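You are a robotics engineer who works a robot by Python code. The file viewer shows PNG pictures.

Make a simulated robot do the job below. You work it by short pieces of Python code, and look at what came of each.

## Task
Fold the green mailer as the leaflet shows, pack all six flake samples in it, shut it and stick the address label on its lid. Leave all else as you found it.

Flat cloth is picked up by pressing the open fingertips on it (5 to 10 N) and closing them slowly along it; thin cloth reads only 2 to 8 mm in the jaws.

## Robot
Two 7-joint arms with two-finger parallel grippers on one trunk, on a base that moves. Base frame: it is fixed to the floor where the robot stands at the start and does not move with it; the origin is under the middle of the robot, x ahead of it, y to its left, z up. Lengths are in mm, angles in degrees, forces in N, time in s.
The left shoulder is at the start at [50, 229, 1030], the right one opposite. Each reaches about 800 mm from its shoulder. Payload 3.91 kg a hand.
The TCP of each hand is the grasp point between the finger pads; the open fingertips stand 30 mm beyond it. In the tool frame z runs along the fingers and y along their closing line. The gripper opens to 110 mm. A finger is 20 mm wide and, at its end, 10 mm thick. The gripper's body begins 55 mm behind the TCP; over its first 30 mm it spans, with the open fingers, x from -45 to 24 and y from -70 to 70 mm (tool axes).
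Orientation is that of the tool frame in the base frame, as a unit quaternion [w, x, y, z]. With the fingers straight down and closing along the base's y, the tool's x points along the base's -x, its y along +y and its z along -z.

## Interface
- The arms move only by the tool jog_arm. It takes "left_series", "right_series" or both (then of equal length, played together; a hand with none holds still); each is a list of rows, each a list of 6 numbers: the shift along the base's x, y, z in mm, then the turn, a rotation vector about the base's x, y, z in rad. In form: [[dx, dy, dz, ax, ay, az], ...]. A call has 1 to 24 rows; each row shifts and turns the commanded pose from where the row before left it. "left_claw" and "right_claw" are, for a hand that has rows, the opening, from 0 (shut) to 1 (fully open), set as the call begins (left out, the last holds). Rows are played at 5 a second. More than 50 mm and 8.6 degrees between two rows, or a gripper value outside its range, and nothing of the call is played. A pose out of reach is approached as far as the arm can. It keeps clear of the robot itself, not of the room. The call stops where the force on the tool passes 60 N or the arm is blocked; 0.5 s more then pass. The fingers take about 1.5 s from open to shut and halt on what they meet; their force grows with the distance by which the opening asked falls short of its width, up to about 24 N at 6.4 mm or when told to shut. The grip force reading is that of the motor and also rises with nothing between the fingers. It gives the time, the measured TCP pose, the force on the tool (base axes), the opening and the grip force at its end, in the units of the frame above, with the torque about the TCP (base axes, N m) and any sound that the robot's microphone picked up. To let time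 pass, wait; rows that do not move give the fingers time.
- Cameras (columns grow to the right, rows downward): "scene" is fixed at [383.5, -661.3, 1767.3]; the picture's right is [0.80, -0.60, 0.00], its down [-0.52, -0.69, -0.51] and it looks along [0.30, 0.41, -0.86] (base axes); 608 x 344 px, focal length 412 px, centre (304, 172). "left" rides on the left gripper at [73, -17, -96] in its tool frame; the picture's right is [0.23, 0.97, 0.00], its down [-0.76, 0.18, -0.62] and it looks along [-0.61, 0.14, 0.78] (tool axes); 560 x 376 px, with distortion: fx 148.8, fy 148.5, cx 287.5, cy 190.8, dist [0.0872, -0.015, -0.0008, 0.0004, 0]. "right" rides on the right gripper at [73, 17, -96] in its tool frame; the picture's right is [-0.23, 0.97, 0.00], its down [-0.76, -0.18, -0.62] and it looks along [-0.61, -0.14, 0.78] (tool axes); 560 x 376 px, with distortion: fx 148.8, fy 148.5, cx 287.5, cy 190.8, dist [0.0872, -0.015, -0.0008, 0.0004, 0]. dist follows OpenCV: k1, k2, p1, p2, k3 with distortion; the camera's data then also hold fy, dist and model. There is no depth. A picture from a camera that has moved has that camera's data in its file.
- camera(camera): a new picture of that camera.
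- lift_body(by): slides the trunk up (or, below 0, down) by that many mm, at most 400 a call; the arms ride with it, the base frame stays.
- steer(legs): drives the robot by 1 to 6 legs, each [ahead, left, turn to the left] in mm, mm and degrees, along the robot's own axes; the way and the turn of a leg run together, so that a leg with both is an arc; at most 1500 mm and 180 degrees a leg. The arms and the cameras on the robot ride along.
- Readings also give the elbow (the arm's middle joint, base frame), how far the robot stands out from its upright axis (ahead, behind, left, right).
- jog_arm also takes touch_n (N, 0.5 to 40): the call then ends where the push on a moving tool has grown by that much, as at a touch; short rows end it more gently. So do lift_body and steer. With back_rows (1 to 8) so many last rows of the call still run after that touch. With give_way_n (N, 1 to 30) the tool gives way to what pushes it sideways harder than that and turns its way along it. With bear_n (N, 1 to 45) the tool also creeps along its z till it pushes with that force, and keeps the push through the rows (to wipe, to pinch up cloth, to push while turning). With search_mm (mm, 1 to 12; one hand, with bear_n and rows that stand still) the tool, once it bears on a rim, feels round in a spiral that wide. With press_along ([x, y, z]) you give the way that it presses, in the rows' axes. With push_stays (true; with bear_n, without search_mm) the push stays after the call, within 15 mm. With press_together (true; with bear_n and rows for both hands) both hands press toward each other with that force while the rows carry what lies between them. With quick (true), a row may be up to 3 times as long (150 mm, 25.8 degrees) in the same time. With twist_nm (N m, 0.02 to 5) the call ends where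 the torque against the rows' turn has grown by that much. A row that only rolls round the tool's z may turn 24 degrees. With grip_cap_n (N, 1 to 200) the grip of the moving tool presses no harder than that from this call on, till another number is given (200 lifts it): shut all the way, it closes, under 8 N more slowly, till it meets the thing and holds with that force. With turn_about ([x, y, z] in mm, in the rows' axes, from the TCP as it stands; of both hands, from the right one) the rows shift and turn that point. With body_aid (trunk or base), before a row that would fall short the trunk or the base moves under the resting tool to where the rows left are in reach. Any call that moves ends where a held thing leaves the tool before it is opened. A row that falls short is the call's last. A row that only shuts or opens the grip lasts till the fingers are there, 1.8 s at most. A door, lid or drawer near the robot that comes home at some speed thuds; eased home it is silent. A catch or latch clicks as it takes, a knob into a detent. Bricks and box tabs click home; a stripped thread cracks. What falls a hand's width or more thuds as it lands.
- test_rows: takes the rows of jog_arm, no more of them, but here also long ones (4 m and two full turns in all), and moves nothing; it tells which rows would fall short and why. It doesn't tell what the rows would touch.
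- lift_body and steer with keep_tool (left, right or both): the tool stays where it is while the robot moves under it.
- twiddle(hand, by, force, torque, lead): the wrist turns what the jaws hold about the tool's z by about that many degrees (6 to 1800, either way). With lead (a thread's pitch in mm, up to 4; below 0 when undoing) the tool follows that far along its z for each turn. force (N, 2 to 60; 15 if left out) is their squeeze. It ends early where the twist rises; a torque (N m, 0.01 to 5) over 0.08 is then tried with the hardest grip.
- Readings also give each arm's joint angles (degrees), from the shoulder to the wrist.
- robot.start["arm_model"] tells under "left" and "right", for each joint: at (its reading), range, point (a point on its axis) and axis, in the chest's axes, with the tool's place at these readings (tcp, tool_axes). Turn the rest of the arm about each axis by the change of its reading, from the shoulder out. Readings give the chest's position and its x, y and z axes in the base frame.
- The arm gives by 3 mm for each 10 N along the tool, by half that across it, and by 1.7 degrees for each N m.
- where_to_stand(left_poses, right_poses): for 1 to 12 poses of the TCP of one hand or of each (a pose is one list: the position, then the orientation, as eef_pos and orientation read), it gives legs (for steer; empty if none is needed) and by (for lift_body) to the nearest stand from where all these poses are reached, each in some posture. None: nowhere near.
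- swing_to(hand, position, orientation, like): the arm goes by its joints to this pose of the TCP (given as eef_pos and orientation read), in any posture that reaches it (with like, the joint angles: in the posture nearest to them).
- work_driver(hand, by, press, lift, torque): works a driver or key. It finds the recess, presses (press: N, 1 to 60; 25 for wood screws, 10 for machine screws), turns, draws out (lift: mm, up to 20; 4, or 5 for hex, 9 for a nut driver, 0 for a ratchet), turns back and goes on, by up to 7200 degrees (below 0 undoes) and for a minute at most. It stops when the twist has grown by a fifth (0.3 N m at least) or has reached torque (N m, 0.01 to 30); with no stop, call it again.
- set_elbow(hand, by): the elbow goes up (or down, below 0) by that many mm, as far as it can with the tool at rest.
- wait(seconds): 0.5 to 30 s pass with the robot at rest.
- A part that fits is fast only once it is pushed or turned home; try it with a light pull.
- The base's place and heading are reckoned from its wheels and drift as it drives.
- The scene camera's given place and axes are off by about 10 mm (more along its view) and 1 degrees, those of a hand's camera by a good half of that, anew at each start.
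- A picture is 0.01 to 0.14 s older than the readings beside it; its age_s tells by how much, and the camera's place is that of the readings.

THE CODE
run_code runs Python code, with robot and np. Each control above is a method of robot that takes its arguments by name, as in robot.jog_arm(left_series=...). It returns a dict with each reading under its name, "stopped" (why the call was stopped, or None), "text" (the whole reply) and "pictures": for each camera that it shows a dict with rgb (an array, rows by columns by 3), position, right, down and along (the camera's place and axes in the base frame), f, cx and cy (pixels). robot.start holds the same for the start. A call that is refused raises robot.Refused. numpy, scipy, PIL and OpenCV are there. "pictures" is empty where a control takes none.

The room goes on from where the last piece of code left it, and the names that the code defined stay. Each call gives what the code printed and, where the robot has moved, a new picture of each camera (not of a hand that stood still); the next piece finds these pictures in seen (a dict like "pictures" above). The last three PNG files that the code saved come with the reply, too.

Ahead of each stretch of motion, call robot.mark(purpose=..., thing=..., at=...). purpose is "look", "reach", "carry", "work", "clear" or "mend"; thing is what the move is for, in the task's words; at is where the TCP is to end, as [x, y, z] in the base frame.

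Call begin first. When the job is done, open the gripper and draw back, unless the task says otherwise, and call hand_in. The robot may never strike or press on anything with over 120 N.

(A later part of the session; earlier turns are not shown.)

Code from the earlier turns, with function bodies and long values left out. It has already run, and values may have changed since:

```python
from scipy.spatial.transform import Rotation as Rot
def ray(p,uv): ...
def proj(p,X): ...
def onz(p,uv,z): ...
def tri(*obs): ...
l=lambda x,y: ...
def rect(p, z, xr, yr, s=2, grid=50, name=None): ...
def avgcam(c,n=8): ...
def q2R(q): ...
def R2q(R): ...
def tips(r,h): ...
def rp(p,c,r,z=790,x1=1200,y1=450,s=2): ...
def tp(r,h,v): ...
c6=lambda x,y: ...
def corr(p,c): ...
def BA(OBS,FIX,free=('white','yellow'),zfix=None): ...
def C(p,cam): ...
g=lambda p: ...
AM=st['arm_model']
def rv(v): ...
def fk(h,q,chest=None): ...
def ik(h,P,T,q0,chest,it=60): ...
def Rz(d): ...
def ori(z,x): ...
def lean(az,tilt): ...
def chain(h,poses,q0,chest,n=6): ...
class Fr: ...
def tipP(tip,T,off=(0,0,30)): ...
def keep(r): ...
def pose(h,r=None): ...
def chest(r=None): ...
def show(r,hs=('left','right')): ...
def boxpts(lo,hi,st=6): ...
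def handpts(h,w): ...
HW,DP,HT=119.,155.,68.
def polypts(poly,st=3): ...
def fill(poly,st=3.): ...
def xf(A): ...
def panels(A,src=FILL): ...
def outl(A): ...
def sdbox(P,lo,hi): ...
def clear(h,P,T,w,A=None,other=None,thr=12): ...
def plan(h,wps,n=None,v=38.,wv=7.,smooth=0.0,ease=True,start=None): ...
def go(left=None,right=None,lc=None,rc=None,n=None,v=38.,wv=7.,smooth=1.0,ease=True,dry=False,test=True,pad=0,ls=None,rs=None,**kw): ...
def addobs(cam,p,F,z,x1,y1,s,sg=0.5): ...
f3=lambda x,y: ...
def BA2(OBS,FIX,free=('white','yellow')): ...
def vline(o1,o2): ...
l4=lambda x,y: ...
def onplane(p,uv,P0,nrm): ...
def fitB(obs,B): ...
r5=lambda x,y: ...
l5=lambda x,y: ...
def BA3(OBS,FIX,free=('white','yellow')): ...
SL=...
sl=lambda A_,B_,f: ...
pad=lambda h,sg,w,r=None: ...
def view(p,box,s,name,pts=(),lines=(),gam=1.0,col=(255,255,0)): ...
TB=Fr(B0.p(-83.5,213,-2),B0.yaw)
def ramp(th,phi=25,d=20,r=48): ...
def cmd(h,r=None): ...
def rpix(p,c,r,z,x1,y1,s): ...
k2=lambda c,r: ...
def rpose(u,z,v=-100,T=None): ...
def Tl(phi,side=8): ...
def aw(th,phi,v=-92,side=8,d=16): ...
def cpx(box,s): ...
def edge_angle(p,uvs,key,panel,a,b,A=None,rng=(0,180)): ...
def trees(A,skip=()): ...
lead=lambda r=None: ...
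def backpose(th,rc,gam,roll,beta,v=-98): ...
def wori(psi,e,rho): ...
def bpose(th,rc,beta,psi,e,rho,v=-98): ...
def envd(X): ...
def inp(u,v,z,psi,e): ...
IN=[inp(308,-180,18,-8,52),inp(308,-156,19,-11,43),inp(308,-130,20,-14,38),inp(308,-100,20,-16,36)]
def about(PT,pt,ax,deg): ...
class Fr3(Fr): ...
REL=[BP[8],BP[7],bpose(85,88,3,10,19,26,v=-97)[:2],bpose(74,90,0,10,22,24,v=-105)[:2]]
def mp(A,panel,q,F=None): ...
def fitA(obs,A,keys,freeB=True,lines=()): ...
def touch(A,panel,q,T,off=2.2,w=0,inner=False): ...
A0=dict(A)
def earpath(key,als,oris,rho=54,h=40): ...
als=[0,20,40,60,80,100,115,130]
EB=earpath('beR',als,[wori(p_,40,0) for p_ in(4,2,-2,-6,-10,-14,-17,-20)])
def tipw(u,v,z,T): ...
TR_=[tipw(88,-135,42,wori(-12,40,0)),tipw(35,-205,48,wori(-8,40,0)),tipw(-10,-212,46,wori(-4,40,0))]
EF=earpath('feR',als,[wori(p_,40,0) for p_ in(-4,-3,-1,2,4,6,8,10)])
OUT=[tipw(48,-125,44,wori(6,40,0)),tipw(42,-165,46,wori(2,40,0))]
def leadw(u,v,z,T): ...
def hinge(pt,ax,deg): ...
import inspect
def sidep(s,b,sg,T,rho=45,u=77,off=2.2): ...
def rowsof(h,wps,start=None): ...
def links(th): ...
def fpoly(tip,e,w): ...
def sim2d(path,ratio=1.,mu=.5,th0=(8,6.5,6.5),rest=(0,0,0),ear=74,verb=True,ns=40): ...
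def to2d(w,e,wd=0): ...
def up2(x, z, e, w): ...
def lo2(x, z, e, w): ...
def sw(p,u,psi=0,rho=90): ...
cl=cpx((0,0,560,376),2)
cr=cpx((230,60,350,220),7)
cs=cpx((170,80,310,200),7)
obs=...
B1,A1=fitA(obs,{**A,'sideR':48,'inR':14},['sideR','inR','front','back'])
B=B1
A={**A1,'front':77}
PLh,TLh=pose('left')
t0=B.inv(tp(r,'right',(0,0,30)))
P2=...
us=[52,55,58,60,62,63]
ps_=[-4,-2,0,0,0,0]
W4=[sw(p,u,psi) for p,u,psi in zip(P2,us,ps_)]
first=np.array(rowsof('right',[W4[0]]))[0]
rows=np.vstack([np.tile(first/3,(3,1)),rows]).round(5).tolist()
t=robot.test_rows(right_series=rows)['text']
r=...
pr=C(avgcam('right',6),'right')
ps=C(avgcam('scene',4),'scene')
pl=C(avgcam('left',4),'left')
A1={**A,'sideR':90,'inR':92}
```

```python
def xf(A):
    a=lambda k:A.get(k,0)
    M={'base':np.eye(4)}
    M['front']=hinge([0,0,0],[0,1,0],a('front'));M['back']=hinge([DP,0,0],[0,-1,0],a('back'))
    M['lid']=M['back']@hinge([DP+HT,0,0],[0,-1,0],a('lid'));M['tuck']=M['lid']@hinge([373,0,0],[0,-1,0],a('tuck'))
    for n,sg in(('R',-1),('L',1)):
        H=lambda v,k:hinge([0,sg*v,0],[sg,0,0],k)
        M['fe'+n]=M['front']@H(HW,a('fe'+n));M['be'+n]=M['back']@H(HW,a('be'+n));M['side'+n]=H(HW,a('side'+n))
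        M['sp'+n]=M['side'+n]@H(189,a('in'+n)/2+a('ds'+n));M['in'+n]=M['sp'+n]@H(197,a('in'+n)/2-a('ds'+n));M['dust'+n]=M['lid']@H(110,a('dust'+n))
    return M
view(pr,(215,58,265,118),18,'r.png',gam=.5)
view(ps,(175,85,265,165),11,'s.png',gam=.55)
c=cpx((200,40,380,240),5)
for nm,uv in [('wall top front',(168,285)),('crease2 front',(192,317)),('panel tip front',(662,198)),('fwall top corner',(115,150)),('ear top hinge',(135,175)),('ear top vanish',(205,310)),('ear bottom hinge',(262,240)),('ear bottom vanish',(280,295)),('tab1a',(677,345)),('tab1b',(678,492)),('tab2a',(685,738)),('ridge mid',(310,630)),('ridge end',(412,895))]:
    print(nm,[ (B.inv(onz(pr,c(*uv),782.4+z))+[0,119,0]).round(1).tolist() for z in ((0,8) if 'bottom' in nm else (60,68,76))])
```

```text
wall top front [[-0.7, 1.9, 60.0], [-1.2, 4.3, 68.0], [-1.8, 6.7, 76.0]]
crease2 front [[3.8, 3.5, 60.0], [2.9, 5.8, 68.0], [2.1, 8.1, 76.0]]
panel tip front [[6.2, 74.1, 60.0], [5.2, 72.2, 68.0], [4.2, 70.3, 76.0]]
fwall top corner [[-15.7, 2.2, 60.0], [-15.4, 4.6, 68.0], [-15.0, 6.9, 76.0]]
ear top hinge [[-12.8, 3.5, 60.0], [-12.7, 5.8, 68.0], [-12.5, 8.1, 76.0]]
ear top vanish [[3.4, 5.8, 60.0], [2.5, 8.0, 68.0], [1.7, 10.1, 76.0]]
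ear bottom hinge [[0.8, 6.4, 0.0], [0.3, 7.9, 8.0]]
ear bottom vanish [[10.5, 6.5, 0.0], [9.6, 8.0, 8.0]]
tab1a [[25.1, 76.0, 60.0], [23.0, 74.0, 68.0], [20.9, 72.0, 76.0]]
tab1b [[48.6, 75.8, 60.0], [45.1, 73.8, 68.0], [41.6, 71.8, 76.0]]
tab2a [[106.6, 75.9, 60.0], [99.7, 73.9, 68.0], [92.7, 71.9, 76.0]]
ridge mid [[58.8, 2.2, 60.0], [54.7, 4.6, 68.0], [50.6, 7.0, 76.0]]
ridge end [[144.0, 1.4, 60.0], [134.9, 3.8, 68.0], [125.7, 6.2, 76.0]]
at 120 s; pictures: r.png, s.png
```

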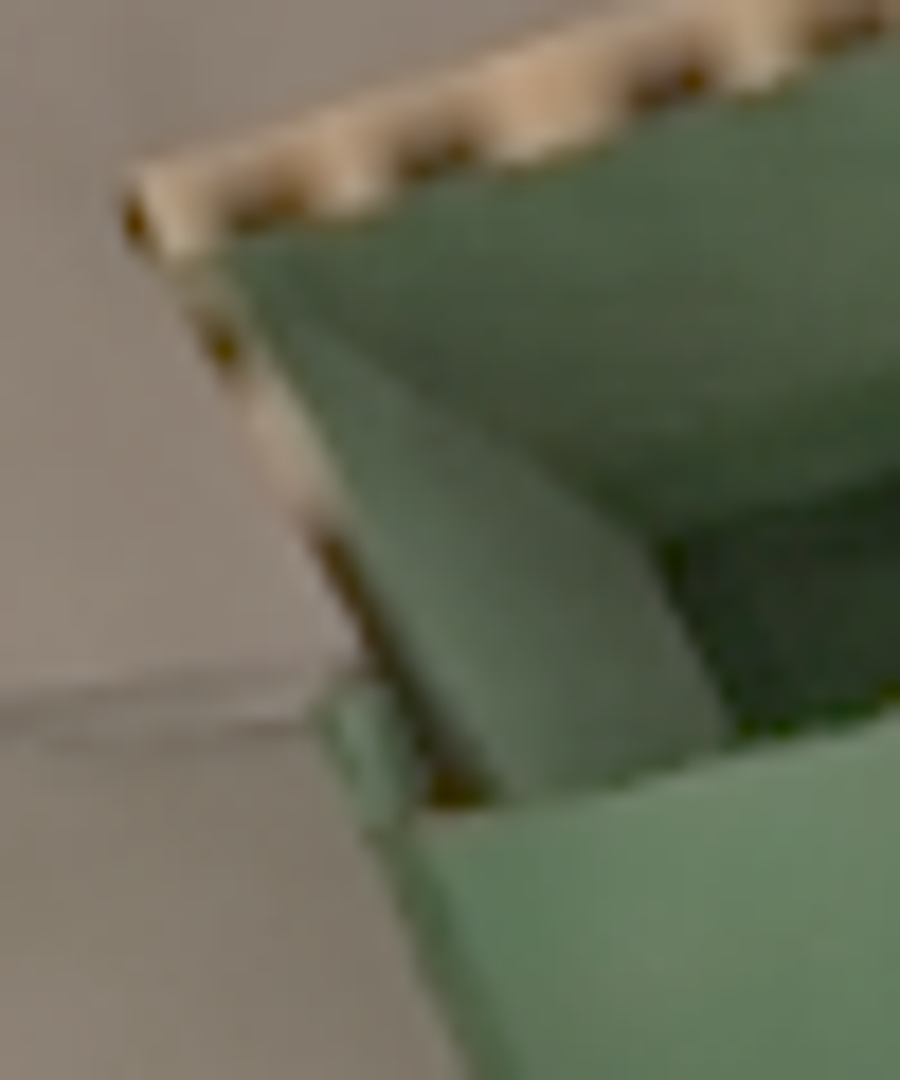

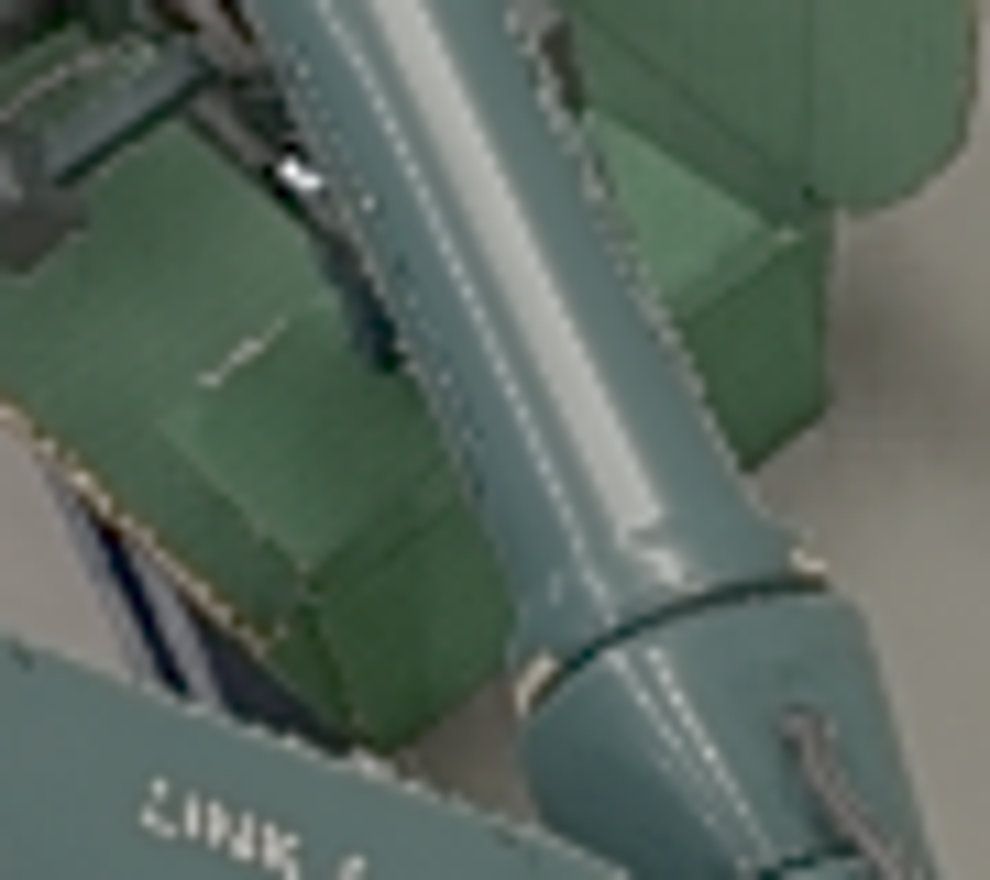

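```python
import types
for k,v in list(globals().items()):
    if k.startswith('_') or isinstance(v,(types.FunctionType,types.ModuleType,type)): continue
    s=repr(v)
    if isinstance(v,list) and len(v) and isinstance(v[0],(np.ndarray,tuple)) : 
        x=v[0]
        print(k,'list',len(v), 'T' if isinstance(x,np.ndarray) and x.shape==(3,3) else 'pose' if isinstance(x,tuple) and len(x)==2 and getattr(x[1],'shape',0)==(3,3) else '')
print(als, A0)
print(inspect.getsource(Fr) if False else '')
print('nb corner in B',[B.inv(TB.p(x,10,58)).round() for x in(0,100,200)],'table edge',[B.inv(TB.p(0,y,0)).round() for y in(0,-100,-200)])
```

```text
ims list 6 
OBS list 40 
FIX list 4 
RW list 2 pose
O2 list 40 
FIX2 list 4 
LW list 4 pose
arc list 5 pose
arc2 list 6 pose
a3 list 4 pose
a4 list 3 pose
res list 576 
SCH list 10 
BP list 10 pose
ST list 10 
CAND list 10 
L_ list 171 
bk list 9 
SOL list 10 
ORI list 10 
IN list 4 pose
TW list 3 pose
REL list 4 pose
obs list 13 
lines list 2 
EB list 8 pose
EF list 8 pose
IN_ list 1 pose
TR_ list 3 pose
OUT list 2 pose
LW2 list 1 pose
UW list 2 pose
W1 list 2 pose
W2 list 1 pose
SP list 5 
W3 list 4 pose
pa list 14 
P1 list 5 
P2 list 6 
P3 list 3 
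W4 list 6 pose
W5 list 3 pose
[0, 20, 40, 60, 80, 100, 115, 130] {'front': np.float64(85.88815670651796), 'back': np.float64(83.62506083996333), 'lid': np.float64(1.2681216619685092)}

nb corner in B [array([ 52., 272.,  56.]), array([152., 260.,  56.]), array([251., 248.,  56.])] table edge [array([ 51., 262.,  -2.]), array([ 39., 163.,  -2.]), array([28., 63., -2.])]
at 120 s; pictures: none, as the robot has not moved
```

```python
R0=Rot.from_euler('z',2.7,degrees=True).as_matrix()
def desc(T,R=None):
    t=(B.R if R is None else R).T@T;z=t[:,2];return 'az %4.0f tilt %3.0f camaz %4.0f'%(np.degrees(np.arctan2(-z[1],-z[0])),np.degrees(np.arccos(-z[2])),np.degrees(np.arctan2(t[1,0],t[0,0]))),t[:,0].round(2)
for nm,L in(('IN',IN),('EB',EB),('REL',REL),('TR_',TR_),('EF',EF),('OUT',OUT)):
    print(nm)
    for P,T in L: print('  ',(P+30*T[:,2]).round(),*desc(T,R0))
print(AM['left']['range'])
```

```text
IN
   [878. -63. 794.] az  -97 tilt  38 camaz   83 [0.1 0.8 0.6]
   [876. -38. 794.] az -100 tilt  47 camaz   80 [0.1 0.7 0.7]
   [874. -12. 795.] az -103 tilt  52 camaz   77 [0.1 0.6 0.8]
   [872.  19. 794.] az -105 tilt  54 camaz   75 [0.1 0.6 0.8]
EB
   [749. -58. 820.] az  -85 tilt  50 camaz   95 [-0.1  0.6  0.8]
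   [726. -61. 823.] az  -87 tilt  50 camaz   93 [-0.   0.6  0.8]
   [707. -58. 825.] az  -91 tilt  50 camaz   89 [0.  0.6 0.8]
   [690. -47. 827.] az  -95 tilt  50 camaz   85 [0.1 0.6 0.8]
   [678. -30. 828.] az  -99 tilt  50 camaz   81 [0.1 0.6 0.8]
   [673.  -9. 828.] az -103 tilt  50 camaz   77 [0.1 0.6 0.8]
   [674.   5. 828.] az -106 tilt  50 camaz   74 [0.2 0.6 0.8]
   [677.  18. 828.] az -109 tilt  50 camaz   71 [0.2 0.6 0.8]
REL
   [695.  18. 864.] az  -80 tilt  67 camaz  156 [-0.6  0.2  0.8]
   [715.  19. 871.] az  -79 tilt  71 camaz  160 [-0.5  0.2  0.8]
   [741.  19. 870.] az  -79 tilt  71 camaz  157 [-0.5  0.2  0.8]
   [760.  12. 865.] az  -79 tilt  68 camaz  151 [-0.5  0.3  0.8]
TR_
   [657. -26. 824.] az -101 tilt  50 camaz   79 [0.1 0.6 0.8]
   [609. -99. 830.] az  -97 tilt  50 camaz   83 [0.1 0.6 0.8]
   [ 564. -109.  828.] az  -93 tilt  50 camaz   87 [0.  0.6 0.8]
EF
   [549. -71. 821.] az  -93 tilt  50 camaz   87 [0.  0.6 0.8]
   [572. -71. 823.] az  -92 tilt  50 camaz   88 [0.  0.6 0.8]
   [591. -65. 824.] az  -90 tilt  50 camaz   90 [-0.   0.6  0.8]
   [606. -51. 825.] az  -87 tilt  50 camaz   93 [-0.   0.6  0.8]
   [616. -32. 826.] az  -85 tilt  50 camaz   95 [-0.1  0.6  0.8]
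   [618. -12. 826.] az  -83 tilt  50 camaz   97 [-0.1  0.6  0.8]
   [616.   1. 826.] az  -81 tilt  50 camaz   99 [-0.1  0.6  0.8]
   [611.  13. 826.] az  -79 tilt  50 camaz  101 [-0.1  0.6  0.8]
OUT
   [615. -18. 826.] az  -83 tilt  50 camaz   97 [-0.1  0.6  0.8]
   [611. -59. 828.] az  -87 tilt  50 camaz   93 [-0.   0.6  0.8]
[[-66.0, 170.0], [-23.0, 147.0], [-147.0, 147.0], [2.0, 144.0], [-164.0, 164.0], [-115.0, 115.0], [-172.0, 172.0]]
at 120 s; pictures: none, as the robot has not moved
```

```python
A={**A,'sideR':92,'inR':98,'dsR':-24,'feR':100,'beR':100}
A0={k:v for k,v in A.items()}
PRh,TRh=pose('right')
def lo(az,tilt,rho=0):
    d=lean(az,tilt);return B.R@rv(d*np.radians(rho))@ori(d,[0,0,1] if tilt>1 else [0,-1,0])
for key,azs in(('beL',np.linspace(85,109,8)),('feL',np.linspace(93,79,8))):
  for tilt,h in((50,42),(45,44),(40,44),(35,44)):
    E=earpath(key,als,[lo(a,tilt) for a in azs],h=h)
    print(key,tilt,h)
    for a,w in zip(als,E):
        c=clear('left',*w,0,{**A,key:a},other=(PRh,TRh,43),thr=14);c.pop('fing:'+key,None)
        if c: print('   ',a,B.inv(w[0]+30*w[1][:,2]).round(),c)
```

```text
beL 50 42
    0 [182. 173.  36.] {'body:nb': 1, 'body:nbstuff': -8}
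    20 [158. 174.  41.] {'body:nb': 6, 'body:nbstuff': -6}
    40 [140. 169.  45.] {'body:nb': 10, 'body:nbstuff': 0}
    60 [124. 157.  48.] {'body:nb': 13, 'body:nbstuff': 10}
beL 45 44
    0 [182. 173.  38.] {'body:nb': 12, 'body:nbstuff': 1}
    20 [159. 174.  43.] {'body:nbstuff': 3}
    40 [140. 169.  47.] {'body:nbstuff': 10}
beL 40 44
    0 [183. 173.  38.] {'body:nbstuff': 10, 'cam:dustL': 8}
    20 [159. 175.  43.] {'body:nbstuff': 13, 'cam:dustL': 12}
beL 35 44
    0 [183. 173.  38.] {'cam:dustL': 3}
    20 [159. 175.  43.] {'cam:dustL': 5}
feL 50 42
    40 [ 14. 169.  45.] {'body:nb': 12}
feL 45 44
feL 40 44
feL 35 44
at 120 s; pictures: none, as the robot has not moved
```

```python
nbl=[[TB.p(0,10,58),TB.p(400,10,58)],[TB.p(0,10,58),TB.p(0,300,58)],[TB.p(90,50,58),TB.p(400,50,58)],[TB.p(90,50,58),TB.p(90,300,58)]]
view(ps,(70,0,230,90),7,'s.png',lines=nbl,gam=.7)
PLh,TLh=pose('left')
def tipl(u,v,z,T): return tipP(B.p(u,v,z),T),T
def earplan(rho,tilt=42,sgn=1):
    T1=lo(90,12,180-sgn*0-(180-rho)*.25) ;T2=lo(90,28,180-(180-rho)*.6);T3=lo(88,tilt,180-(180-rho)*.95)
    EBl=earpath('beL',als,[lo(a,tilt,rho) for a in np.linspace(88,105,8)],h=44)
    EFl=earpath('feL',als,[lo(a,tilt,rho) for a in np.linspace(95,82,8)],h=44)
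    return [tipl(82,85,45,T1),tipl(100,140,85,T2),tipl(165,185,88,T3)],EBl,EFl
for rho,tilt in((0,42),(360,42),(45,42),(315,42),(90,38),(270,38),(135,33),(225,33),(180,30)):
    I_,EBl,EFl=earplan(rho,tilt)
    t=robot.test_rows(left_series=rowsof('left',I_+EBl[::2]+EBl[-1:]+EFl[::2]+EFl[-1:]))['text']
    print(rho,desc(EBl[0][1])[0],t[:200]);
    for key,E in(('beL',EBl),('feL',EFl)):
        m={}
        for a,w in zip(als,E):
            c=clear('left',*w,0,{**A,key:a},other=(PRh,TRh,43),thr=14);c.pop('fing:'+key,None)
            for k_,v_ in c.items(): m[k_]=min(v_,m.get(k_,99))
        print('     ',key,m)
```

```text
0 az   88 tilt  42 camaz  -92 every row is in reach
      beL {'body:nbstuff': 5, 'cam:dustL': 11}
      feL {}
360 az   88 tilt  42 camaz  -92 left hand would fall short: row 3, 4, 5, 10, 11 (row 3: joint 7 at its end (1 is at the shoulder); short by 44.0 mm and 33.0 degrees; another posture of the arm reaches the last pose; with body_aid th
      beL {'body:nbstuff': 5, 'cam:dustL': 11}
      feL {}
45 az   88 tilt  42 camaz -145 every row is in reach
      beL {'body:nb': 7, 'body:nbstuff': -2}
      feL {}
315 az   88 tilt  42 camaz  -39 left hand would fall short: row 3, 4, 5 (row 3: joint 7 at its end (1 is at the shoulder); short by 14.0 mm and 9.0 degrees; another posture of the arm reaches the last pose; with body_aid the robot l
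      beL {'body:nb': 7, 'body:nbstuff': -5, 'cam:dustL': 1}
      feL {}
90 az   88 tilt  38 camaz  178 every row is in reach
      beL {'body:nbstuff': 4, 'body:dustL': 13}
      feL {}
270 az   88 tilt  38 camaz   -2 every row is in reach
      beL {'body:nbstuff': 4, 'body:dustL': 13}
      feL {}
135 az   88 tilt  33 camaz  138 left hand would fall short: row 9 (row 9: joint 4 at its end (1 is at the shoulder); short by 21.0 mm and 1.0 degrees; another posture of the arm reaches the last pose; with body_aid the robot looks f
      beL {'body:nbstuff': 11, 'body:dustL': 14}
      feL {}
225 az   88 tilt  33 camaz   38 left hand would fall short: row 9 (row 9: joint 4 at its end (1 is at the shoulder); short by 21.0 mm and 1.0 degrees; another posture of the arm reaches the last pose; with body_aid the robot looks f
      beL {'body:nbstuff': 13, 'body:dustL': 5, 'cam:nbstuff': -9}
      feL {}
180 az   88 tilt  30 camaz   88 left hand would fall short: row 9 (row 9: joint 4 at its end (1 is at the shoulder); short by 31.0 mm and 2.0 degrees; another posture of the arm reaches the last pose; with body_aid the robot looks f
      beL {'body:dustL': 8, 'cam:nbstuff': -3}
      feL {}
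at 120 s; pictures: scene, s.png
```

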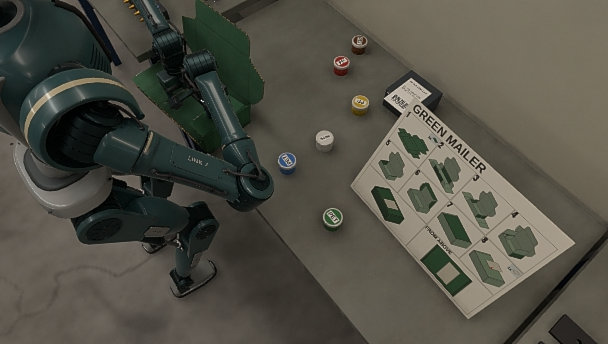

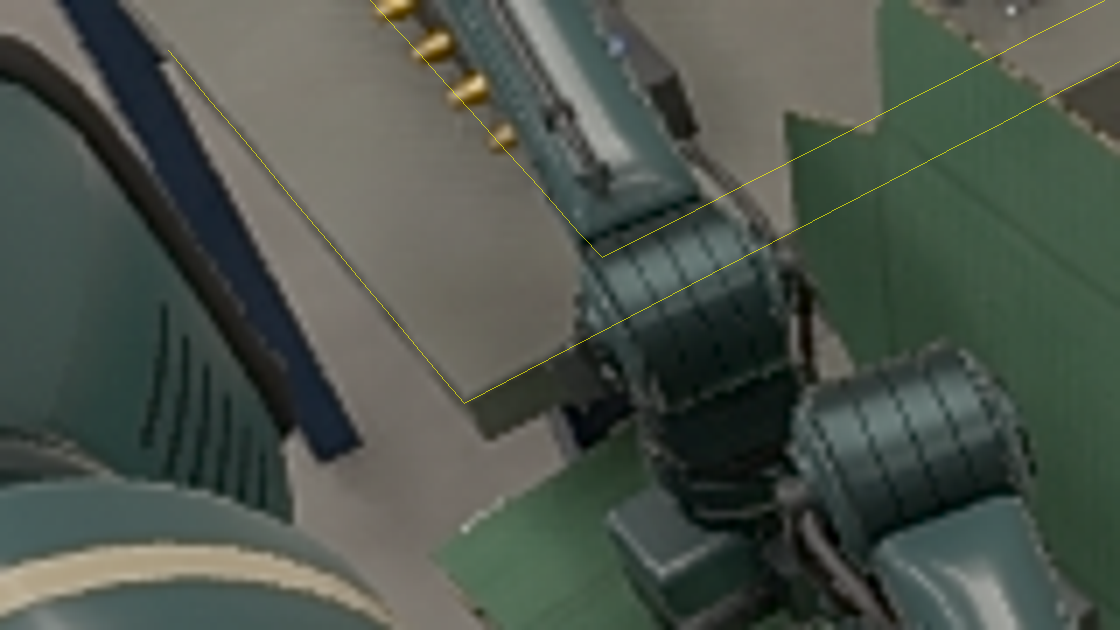

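```python
d=B.d([0,-2.5,5.5])
robot.mark(purpose='mend',thing='hold the mailer by its half-rolled right panel',at=(pose('right')[0]).round().tolist())
r=keep(robot.jog_arm(right_series=[list(d/2)+[0,0,0]]*2+[[0]*6]*2,bear_n=27,push_stays=True,press_along=[0,0,-1]));show(r)
```

```text
t 121.6 stopped: None | chest [268.3, 99.9, 1184.0] [273.4, 104.7, 2.7]
 l tcp [577.1 176.1 812.4] tipB [82.2 74.1  0. ] F [4.7, 2.1, 20.0] M [0.1, 0.28, 0.11] w 79.0 g 0.0 q [76, 25, -112, 116, 65, -71, 9]
 r tcp [586.5   0.7 880.6] tipB [  63.2 -100.1   68.2] F [-0.8, -7.4, 23.6] M [0.29, 0.23, 0.1] w 44.1 g 0.0 q [43, 36, -65, 128, -124, 105, -109]
  ["right joints allow a turn about the tool's z of: [290.0, -70.0]"]
at 122 s; pictures: scene
```

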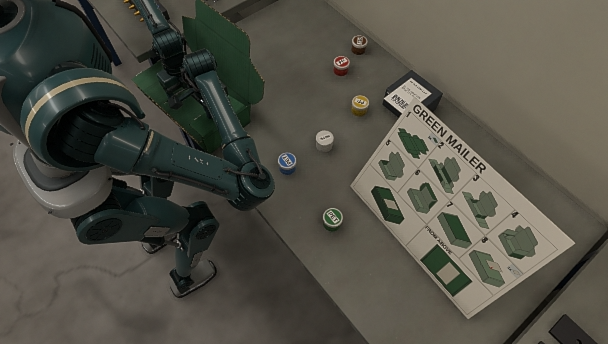

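```python
pr2=C(avgcam('right',6),'right')
view(pr2,(200,40,380,240),5,'r.png',gam=.55,lines=outl(A))
print(r['text'])
```

```text
t: 121.6
left_eef_pos: [577.1, 176.1, 812.4]
left_orientation: [0.003, 0.682, 0.732, 0.0]
left_force: [4.7, 2.1, 20.0]
left_mean force: [4.59, 1.48, 20.57]
left_still pressing with: 22
left_torque: [0.1, 0.28, 0.11]
left_gripper_width: 79.0
left_grasp_force: 0.0
left_joint angles: [76.2, 25.0, -112.4, 115.7, 65.2, -70.8, 8.7]
left_elbow: [581.7, 459.4, 1106.9]
right_eef_pos: [586.5, 0.7, 880.6]
right_orientation: [0.005, -0.082, 0.997, 0.005]
right_force: [-0.8, -7.4, 23.6]
right_mean force: [-0.94, -7.76, 22.23]
right_still pressing with: 27
right_torque: [0.29, 0.23, 0.1]
right_gripper_width: 44.1
right_grasp_force: 0.0
right_joint angles: [42.8, 36.4, -65.0, 127.7, -124.1, 105.3, -108.7]
right_elbow: [524.8, -285.4, 997.9]
right joints allow a turn about the tool's z of: [290.0, -70.0]
trunk travel left (down, up): [-404.0, 99.0]
robot x, y, heading: [273.4, 104.7, 2.7]
stands out: [389.0, 295.0, 408.0, 467.0]
chest position: [268.3, 99.9, 1184.0]
chest axes: [[0.9988, 0.0492, 0.0019], [-0.0492, 0.9988, 0.0005], [-0.0018, -0.0005, 1.0]]
at 122 s; pictures: r.png
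```

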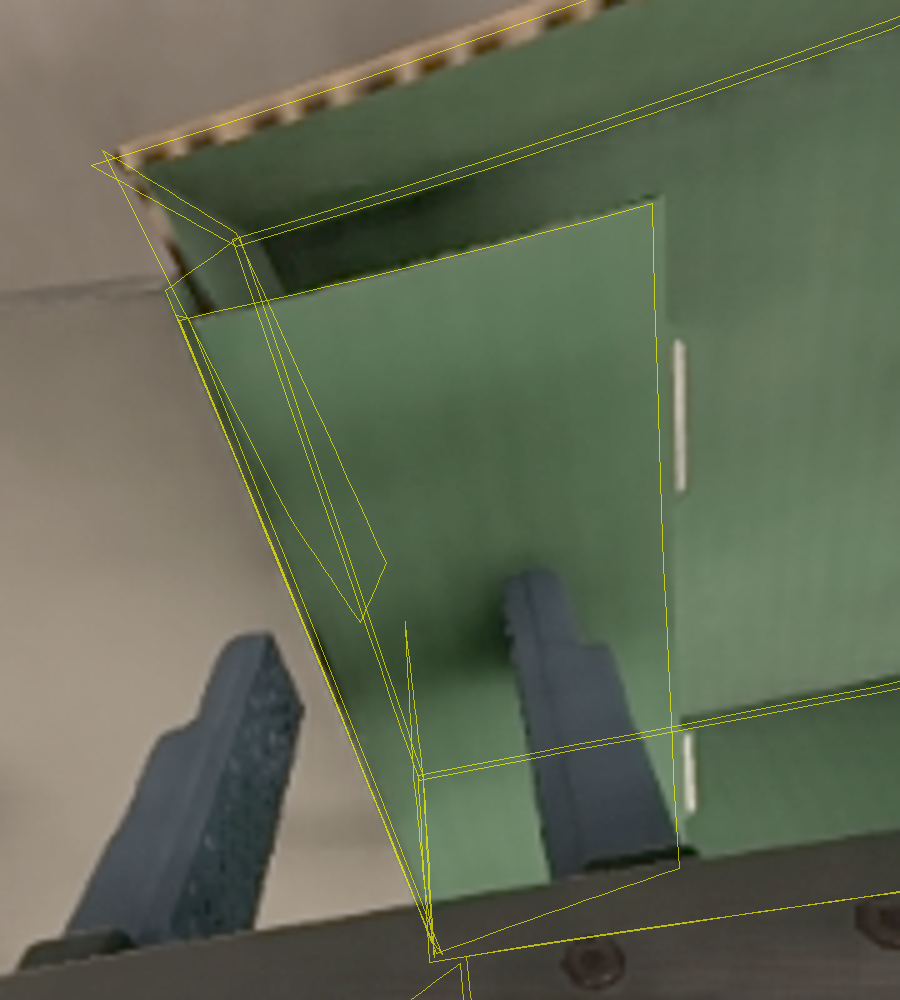

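```python
r=keep(robot.wait(seconds=4));show(r,['right'])
pr2=C(avgcam('right',4),'right')
view(pr2,(200,40,380,240),5,'r.png',gam=.55)
```

```text
t 125.6 stopped: None | chest [268.1, 100.1, 1184.1] [273.4, 104.7, 2.7]
 r tcp [587.2   1.9 875.4] tipB [ 64.1 -98.8  63. ] F [-2.0, -6.5, 22.9] M [0.35, 0.2, 0.07] w 44.7 g 0.1 q [42, 36, -66, 127, -125, 104, -109]
at 126 s; pictures: scene, right, r.png
```

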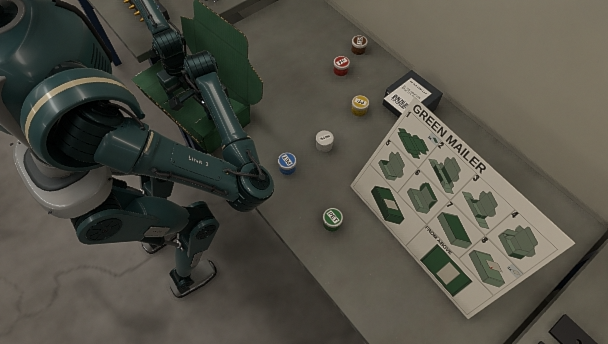

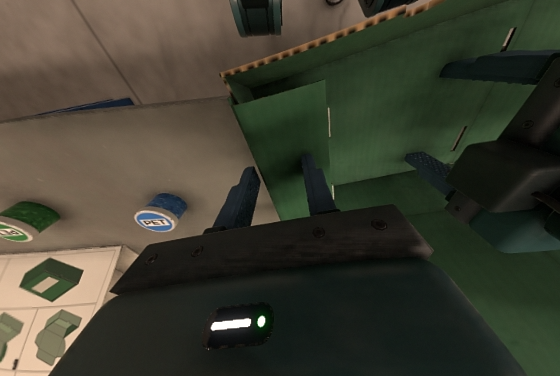

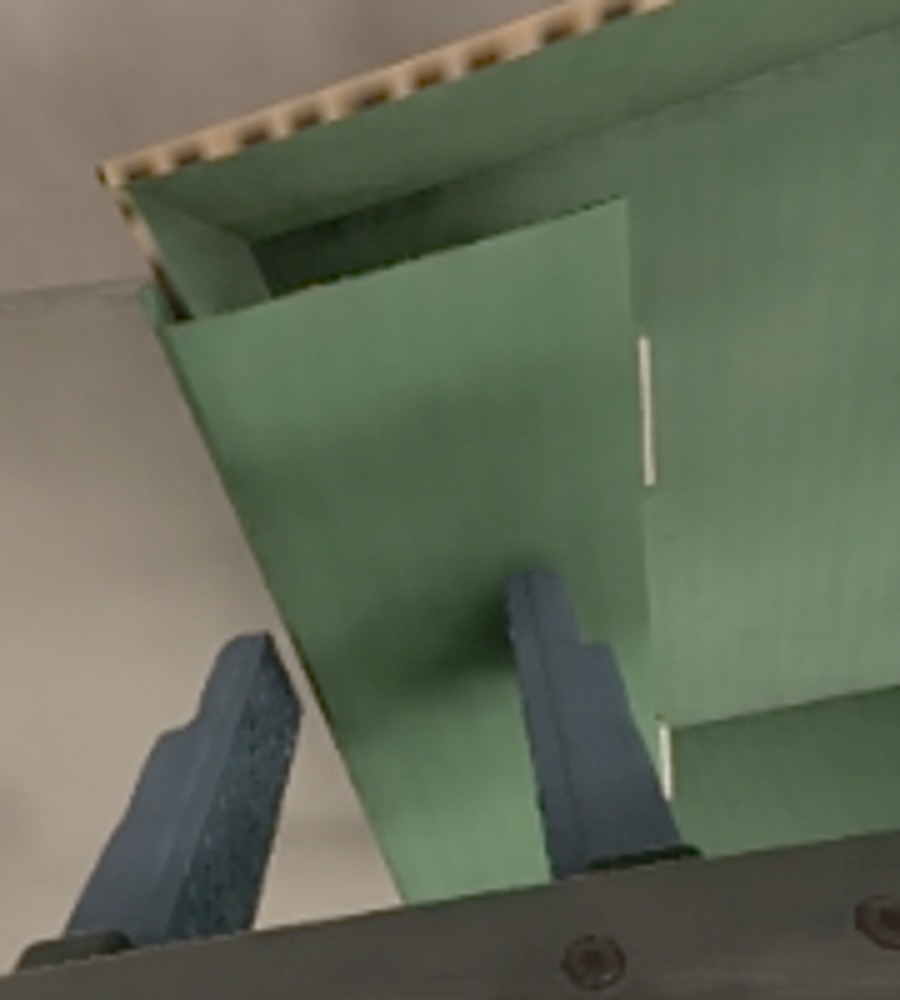

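```python
c=cpx((200,40,380,240),5)
def rep(p,items):
    for nm,uv,zs in items: print(nm,[(B.inv(onz(p,c(*uv),782.4+z))+[0,119,0]).round(1).tolist() for z in zs])
rep(pr2,[('wall top front',(147,290),(68,)),('crease2 front',(168,325),(72,76)),('tip front',(625,198),(50,55,60)),('tab a',(644,338),(50,55,60)),('tab b',(650,485),(50,55,60)),('fwall corner',(104,170),(67,)),('ear vanish',(182,318),(68,)),('ear bottom hinge',(253,243),(0,)),('ear bottom vanish',(270,297),(2,))])
print(r['text'])
```

```text
wall top front [[0.4, 3.1, 68.0]]
crease2 front [[4.2, 5.1, 72.0], [3.8, 6.4, 76.0]]
tip front [[7.7, 70.2, 50.0], [7.1, 69.2, 55.0], [6.6, 68.2, 60.0]]
tab a [[26.2, 72.1, 50.0], [25.0, 71.1, 55.0], [23.8, 70.0, 60.0]]
tab b [[50.3, 72.1, 50.0], [48.2, 71.1, 55.0], [46.1, 70.0, 60.0]]
fwall corner [[-11.7, 3.8, 67.0]]
ear vanish [[4.3, 6.1, 68.0]]
ear bottom hinge [[2.5, 5.5, 0.0]]
ear bottom vanish [[11.5, 5.8, 2.0]]
t: 125.6
left_eef_pos: [577.1, 176.2, 812.4]
left_orientation: [0.003, 0.682, 0.732, 0.0]
left_force: [5.2, 1.4, 20.8]
left_mean force: [4.82, 1.39, 20.49]
left_still pressing with: 22
left_torque: [0.07, 0.27, 0.15]
left_gripper_width: 79.0
left_grasp_force: 0.0
left_joint angles: [76.2, 25.0, -112.4, 115.7, 65.2, -70.8, 8.7]
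left_elbow: [581.7, 459.4, 1106.9]
right_eef_pos: [587.2, 1.9, 875.4]
right_orientation: [0.005, -0.082, 0.997, 0.008]
right_force: [-2.0, -6.5, 22.9]
right_mean force: [-1.07, -7.91, 24.67]
right_still pressing with: 27
right_torque: [0.35, 0.2, 0.07]
right_gripper_width: 44.7
right_grasp_force: 0.1
right_joint angles: [42.4, 36.5, -65.5, 127.1, -124.7, 104.2, -109.2]
right_elbow: [524.3, -284.2, 997.9]
trunk travel left (down, up): [-404.0, 99.0]
robot x, y, heading: [273.4, 104.7, 2.7]
stands out: [388.0, 295.0, 408.0, 467.0]
chest position: [268.1, 100.1, 1184.1]
chest axes: [[0.9988, 0.0492, 0.002], [-0.0492, 0.9988, 0.0003], [-0.002, -0.0004, 1.0]]
at 126 s; pictures: none, as the robot has not moved
```

```python
robot.mark(purpose='work',thing='right inner panel of the mailer',at=(pose('right')[0]-[0,0,20]).round().tolist())
r=keep(robot.jog_arm(right_series=[[0]*6]*14,bear_n=35,push_stays=True,press_along=[0,0,-1]));show(r,['right'])
pr2=C(avgcam('right',4),'right')
view(pr2,(200,40,380,240),5,'r.png',gam=.55)
```

```text
t 129.3 stopped: None | chest [269.3, 101.1, 1183.8] [273.4, 104.7, 2.7]
 r tcp [585.7   4.7 818.5] tipB [ 62.9 -96.    6.1] F [0.8, 4.2, -0.3] M [0.06, 0.02, -0.03] w 47.6 g 3.8 q [38, 37, -71, 121, -132, 96, -112]
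  ["right joints allow a turn about the tool's z of: [310.0, -70.0]"]
at 129 s; pictures: scene, right, r.png
```

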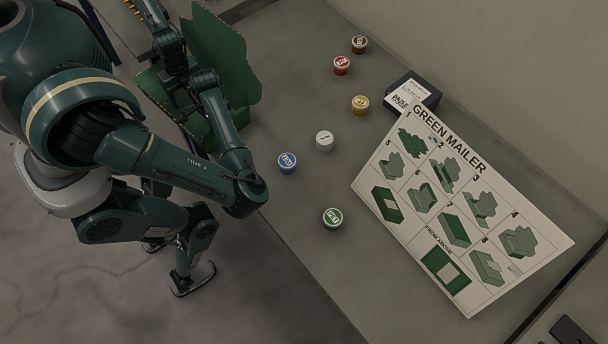

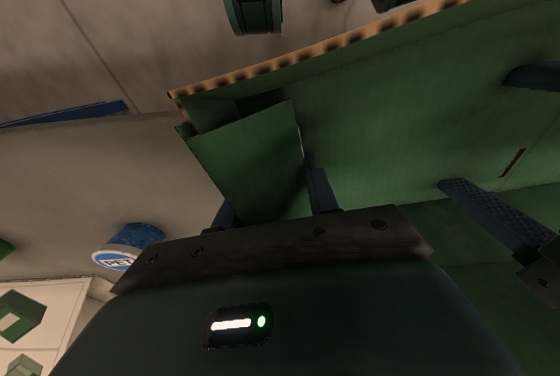

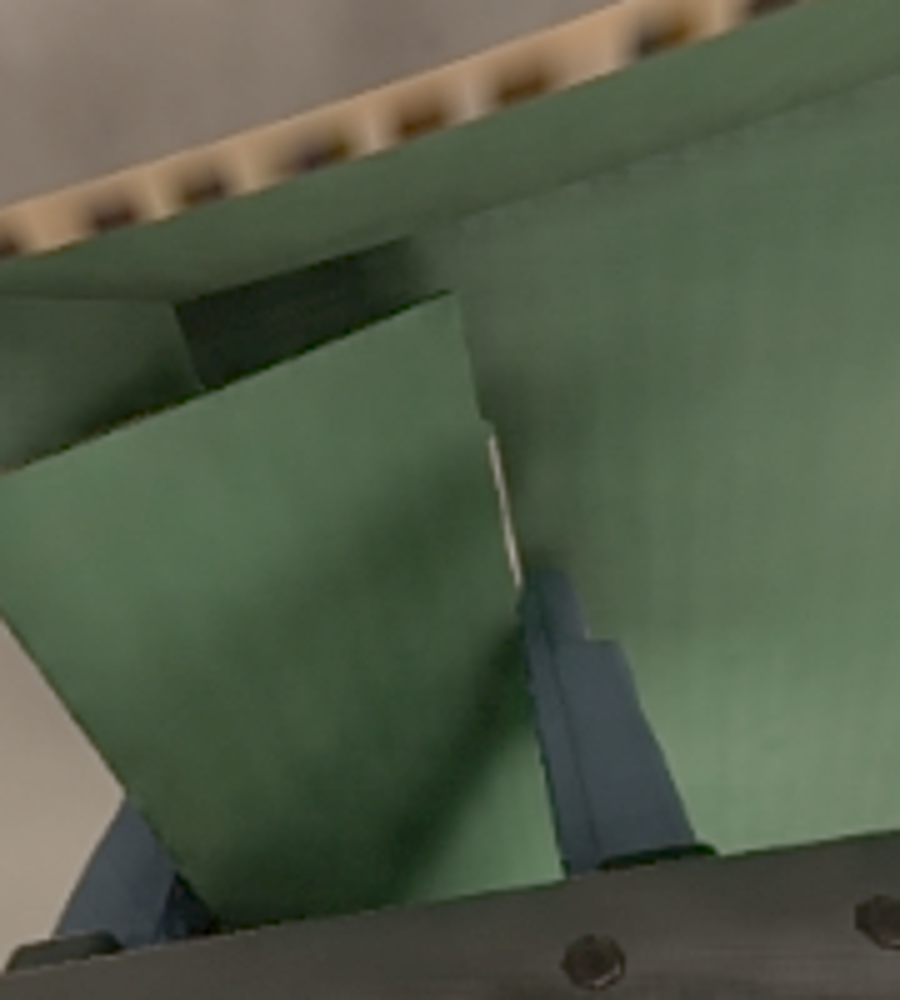

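```python
c=lambda a,b:(a,b)
rep(pr2,[('fwall corner',(168,93),(67,)),('wall top front',(176,126),(68,)),('ear bottom hinge',(235,101),(0,)),('slot BL a',(523,149),(0,)),('slot BL b',(500,175),(0,))])
t0=B.inv(tp(r,'right',(0,0,30)));print(t0)
robot.mark(purpose='work',thing='right inner panel of the mailer',at=B.p(63,-113.5,50).round().tolist())
d=B.d([0,-11,13])
r=keep(robot.jog_arm(right_series=[list(d*.55)+[0,0,0],list(d*.45)+[0,0,0]],right_claw=30/110));show(r,['right'])
d=B.d([0,-6.5,0])
r=keep(robot.jog_arm(right_series=[list(d)+[0,0,0]]+[[0]*6]*7,right_claw=0));show(r)
```

```text
fwall corner [[-10.5, 3.9, 67.0]]
wall top front [[-0.9, -0.5, 68.0]]
ear bottom hinge [[2.0, 4.5, 0.0]]
slot BL a [[100.5, 232.2, 0.0]]
slot BL b [[127.8, 229.9, 0.0]]
[ 62.9 -96.    6.1]
t 130.2 stopped: None | chest [269.4, 100.9, 1183.7] [273.4, 104.7, 2.7]
 r tcp [586.6  -4.6 825.6] tipB [  62.2 -105.7   13.2] F [-2.3, 13.7, -11.3] M [-0.26, -0.16, -0.09] w 40.2 g 22.1 q [39, 38, -70, 123, -131, 97, -112]
  ["right joints allow a turn about the tool's z of: [300.0, -70.0]"]
t 132.4 stopped: None | chest [270.9, 100.1, 1183.3] [273.4, 104.7, 2.7]
 l tcp [576.2 171.4 813.6] tipB [80.5 68.9  1.2] F [1.3, -9.1, 22.4] M [-0.34, 0.05, 0.09] w 79.6 g 0.0 q [76, 25, -112, 116, 65, -70, 9]
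 r tcp [586.5 -15.2 826.3] tipB [  60.4 -116.    13.9] F [-0.3, 4.8, -9.4] M [-0.11, -0.06, -0.03] w 22.6 g 19.7 q [39, 40, -70, 123, -130, 97, -113]
  ["right joints allow a turn about the tool's z of: [300.0, -70.0]"]
at 133 s; pictures: scene, right, left
```

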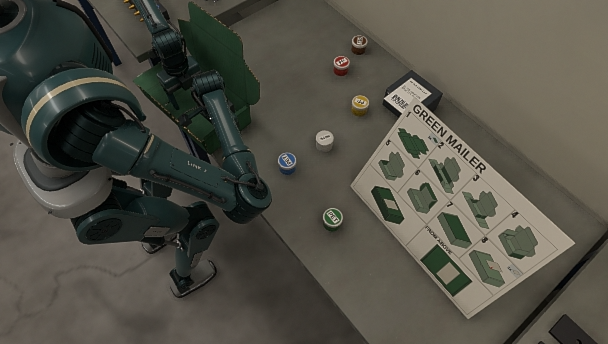

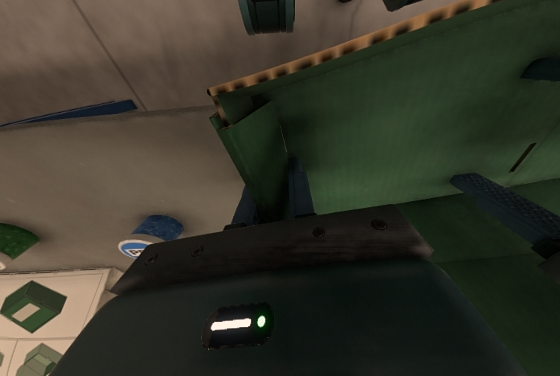

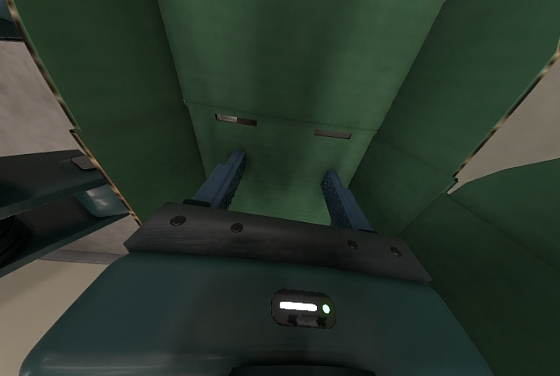

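```python
pr2=C(avgcam('right',6),'right');pl=C(avgcam('left',4),'left')
view(pr2,(190,70,330,235),6,'r.png',gam=.45)
obs=[(pl,'base',(36,113.8),(236,120)),(pl,'base',(117,113.8),(333,134)),(pl,'base',(155,119),(378,132)),(pl,'base',(0,119),(186,105)),(pl,'front',(-68,119),(70,130)),(pl,'back',(223,119),(456,180))]
B2,A2=fitA(obs,A,['front','back'])
rep(pr2,[('fwall corner',(208,91),(67,)),('wall top front',(210,117),(68,))])
print(r['text'])
```

```text
B [508.7  85.2 782.4] 9.4 {'front': 78.9, 'back': 81.7} res [ 0.7  0.5 -0.9  0.3 -0.   1.1  0.  -0.5  0.  -0.   0.  -1.8]
fwall corner [[-9.5, -6.0, 67.0]]
wall top front [[-1.2, -10.1, 68.0]]
t: 132.4
left_eef_pos: [576.2, 171.4, 813.6]
left_orientation: [0.011, 0.683, 0.73, -0.008]
left_force: [1.3, -9.1, 22.4]
left_mean force: [1.66, -12.03, 21.69]
left_still pressing with: 22
left_torque: [-0.34, 0.05, 0.09]
left_gripper_width: 79.6
left_grasp_force: 0.0
left_joint angles: [76.1, 25.1, -112.1, 116.3, 64.6, -70.0, 8.9]
left_elbow: [581.7, 459.4, 1106.9]
right_eef_pos: [586.5, -15.2, 826.3]
right_orientation: [0.002, -0.082, 0.997, 0.001]
right_force: [-0.3, 4.8, -9.4]
right_mean force: [-1.11, 10.61, -10.25]
right_torque: [-0.11, -0.06, -0.03]
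right_gripper_width: 22.6
right_grasp_force: 19.7
right_joint angles: [38.9, 40.0, -69.8, 123.3, -130.0, 96.6, -112.9]
right_elbow: [504.7, -304.1, 994.2]
right joints allow a turn about the tool's z of: [300.0, -70.0]
trunk travel left (down, up): [-403.0, 100.0]
robot x, y, heading: [273.4, 104.7, 2.7]
stands out: [390.0, 295.0, 408.0, 481.0]
chest position: [270.9, 100.1, 1183.3]
chest axes: [[0.9988, 0.0491, 0.0006], [-0.0491, 0.9988, 0.0007], [-0.0005, -0.0008, 1.0]]
at 133 s; pictures: r.png
```

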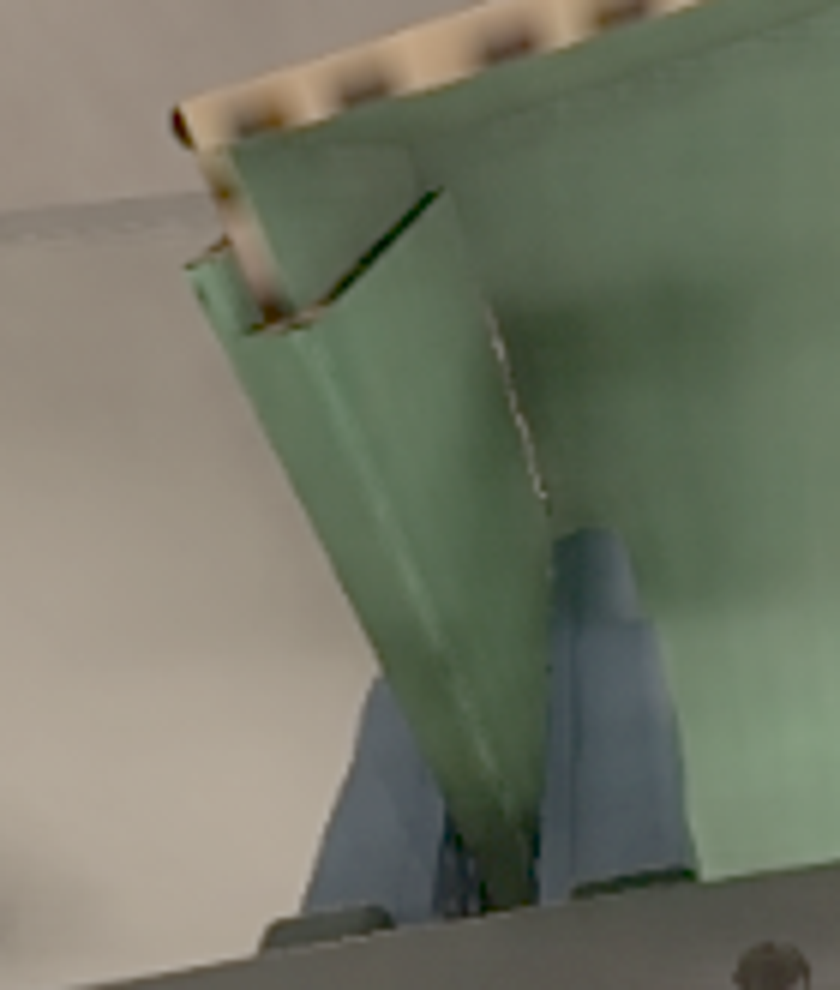

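```python
B=B2;A={**A,**{k:A2[k] for k in('front','back')}}
d=B.d([0,2.5,-7])
r=keep(robot.jog_arm(right_series=[list(d/2)+[0,0,0]]*2+[[0]*6]*14));show(r)
pr2=C(avgcam('right',4),'right');view(pr2,(190,70,330,235),6,'r.png',gam=.45)
```

```text
t 136.8 stopped: None | chest [270.7, 100.3, 1183.3] [273.4, 104.7, 2.7]
 l tcp [576.7 177.4 813.4] tipB [82.3 79.7  1. ] F [0.6, 2.3, 22.9] M [0.0, 0.14, 0.16] w 79.6 g 0.0 q [76, 25, -112, 116, 65, -71, 9]
 r tcp [589.6 -16.2 821.5] tipB [  63.4 -113.6    9.1] F [0.2, -5.7, -5.9] M [-0.56, -0.03, 0.1] w 8.5 g 22.0 q [39, 40, -70, 122, -131, 96, -113]
  ["right joints allow a turn about the tool's z of: [310.0, -70.0]"]
at 137 s; pictures: scene, right, left, r.png
```

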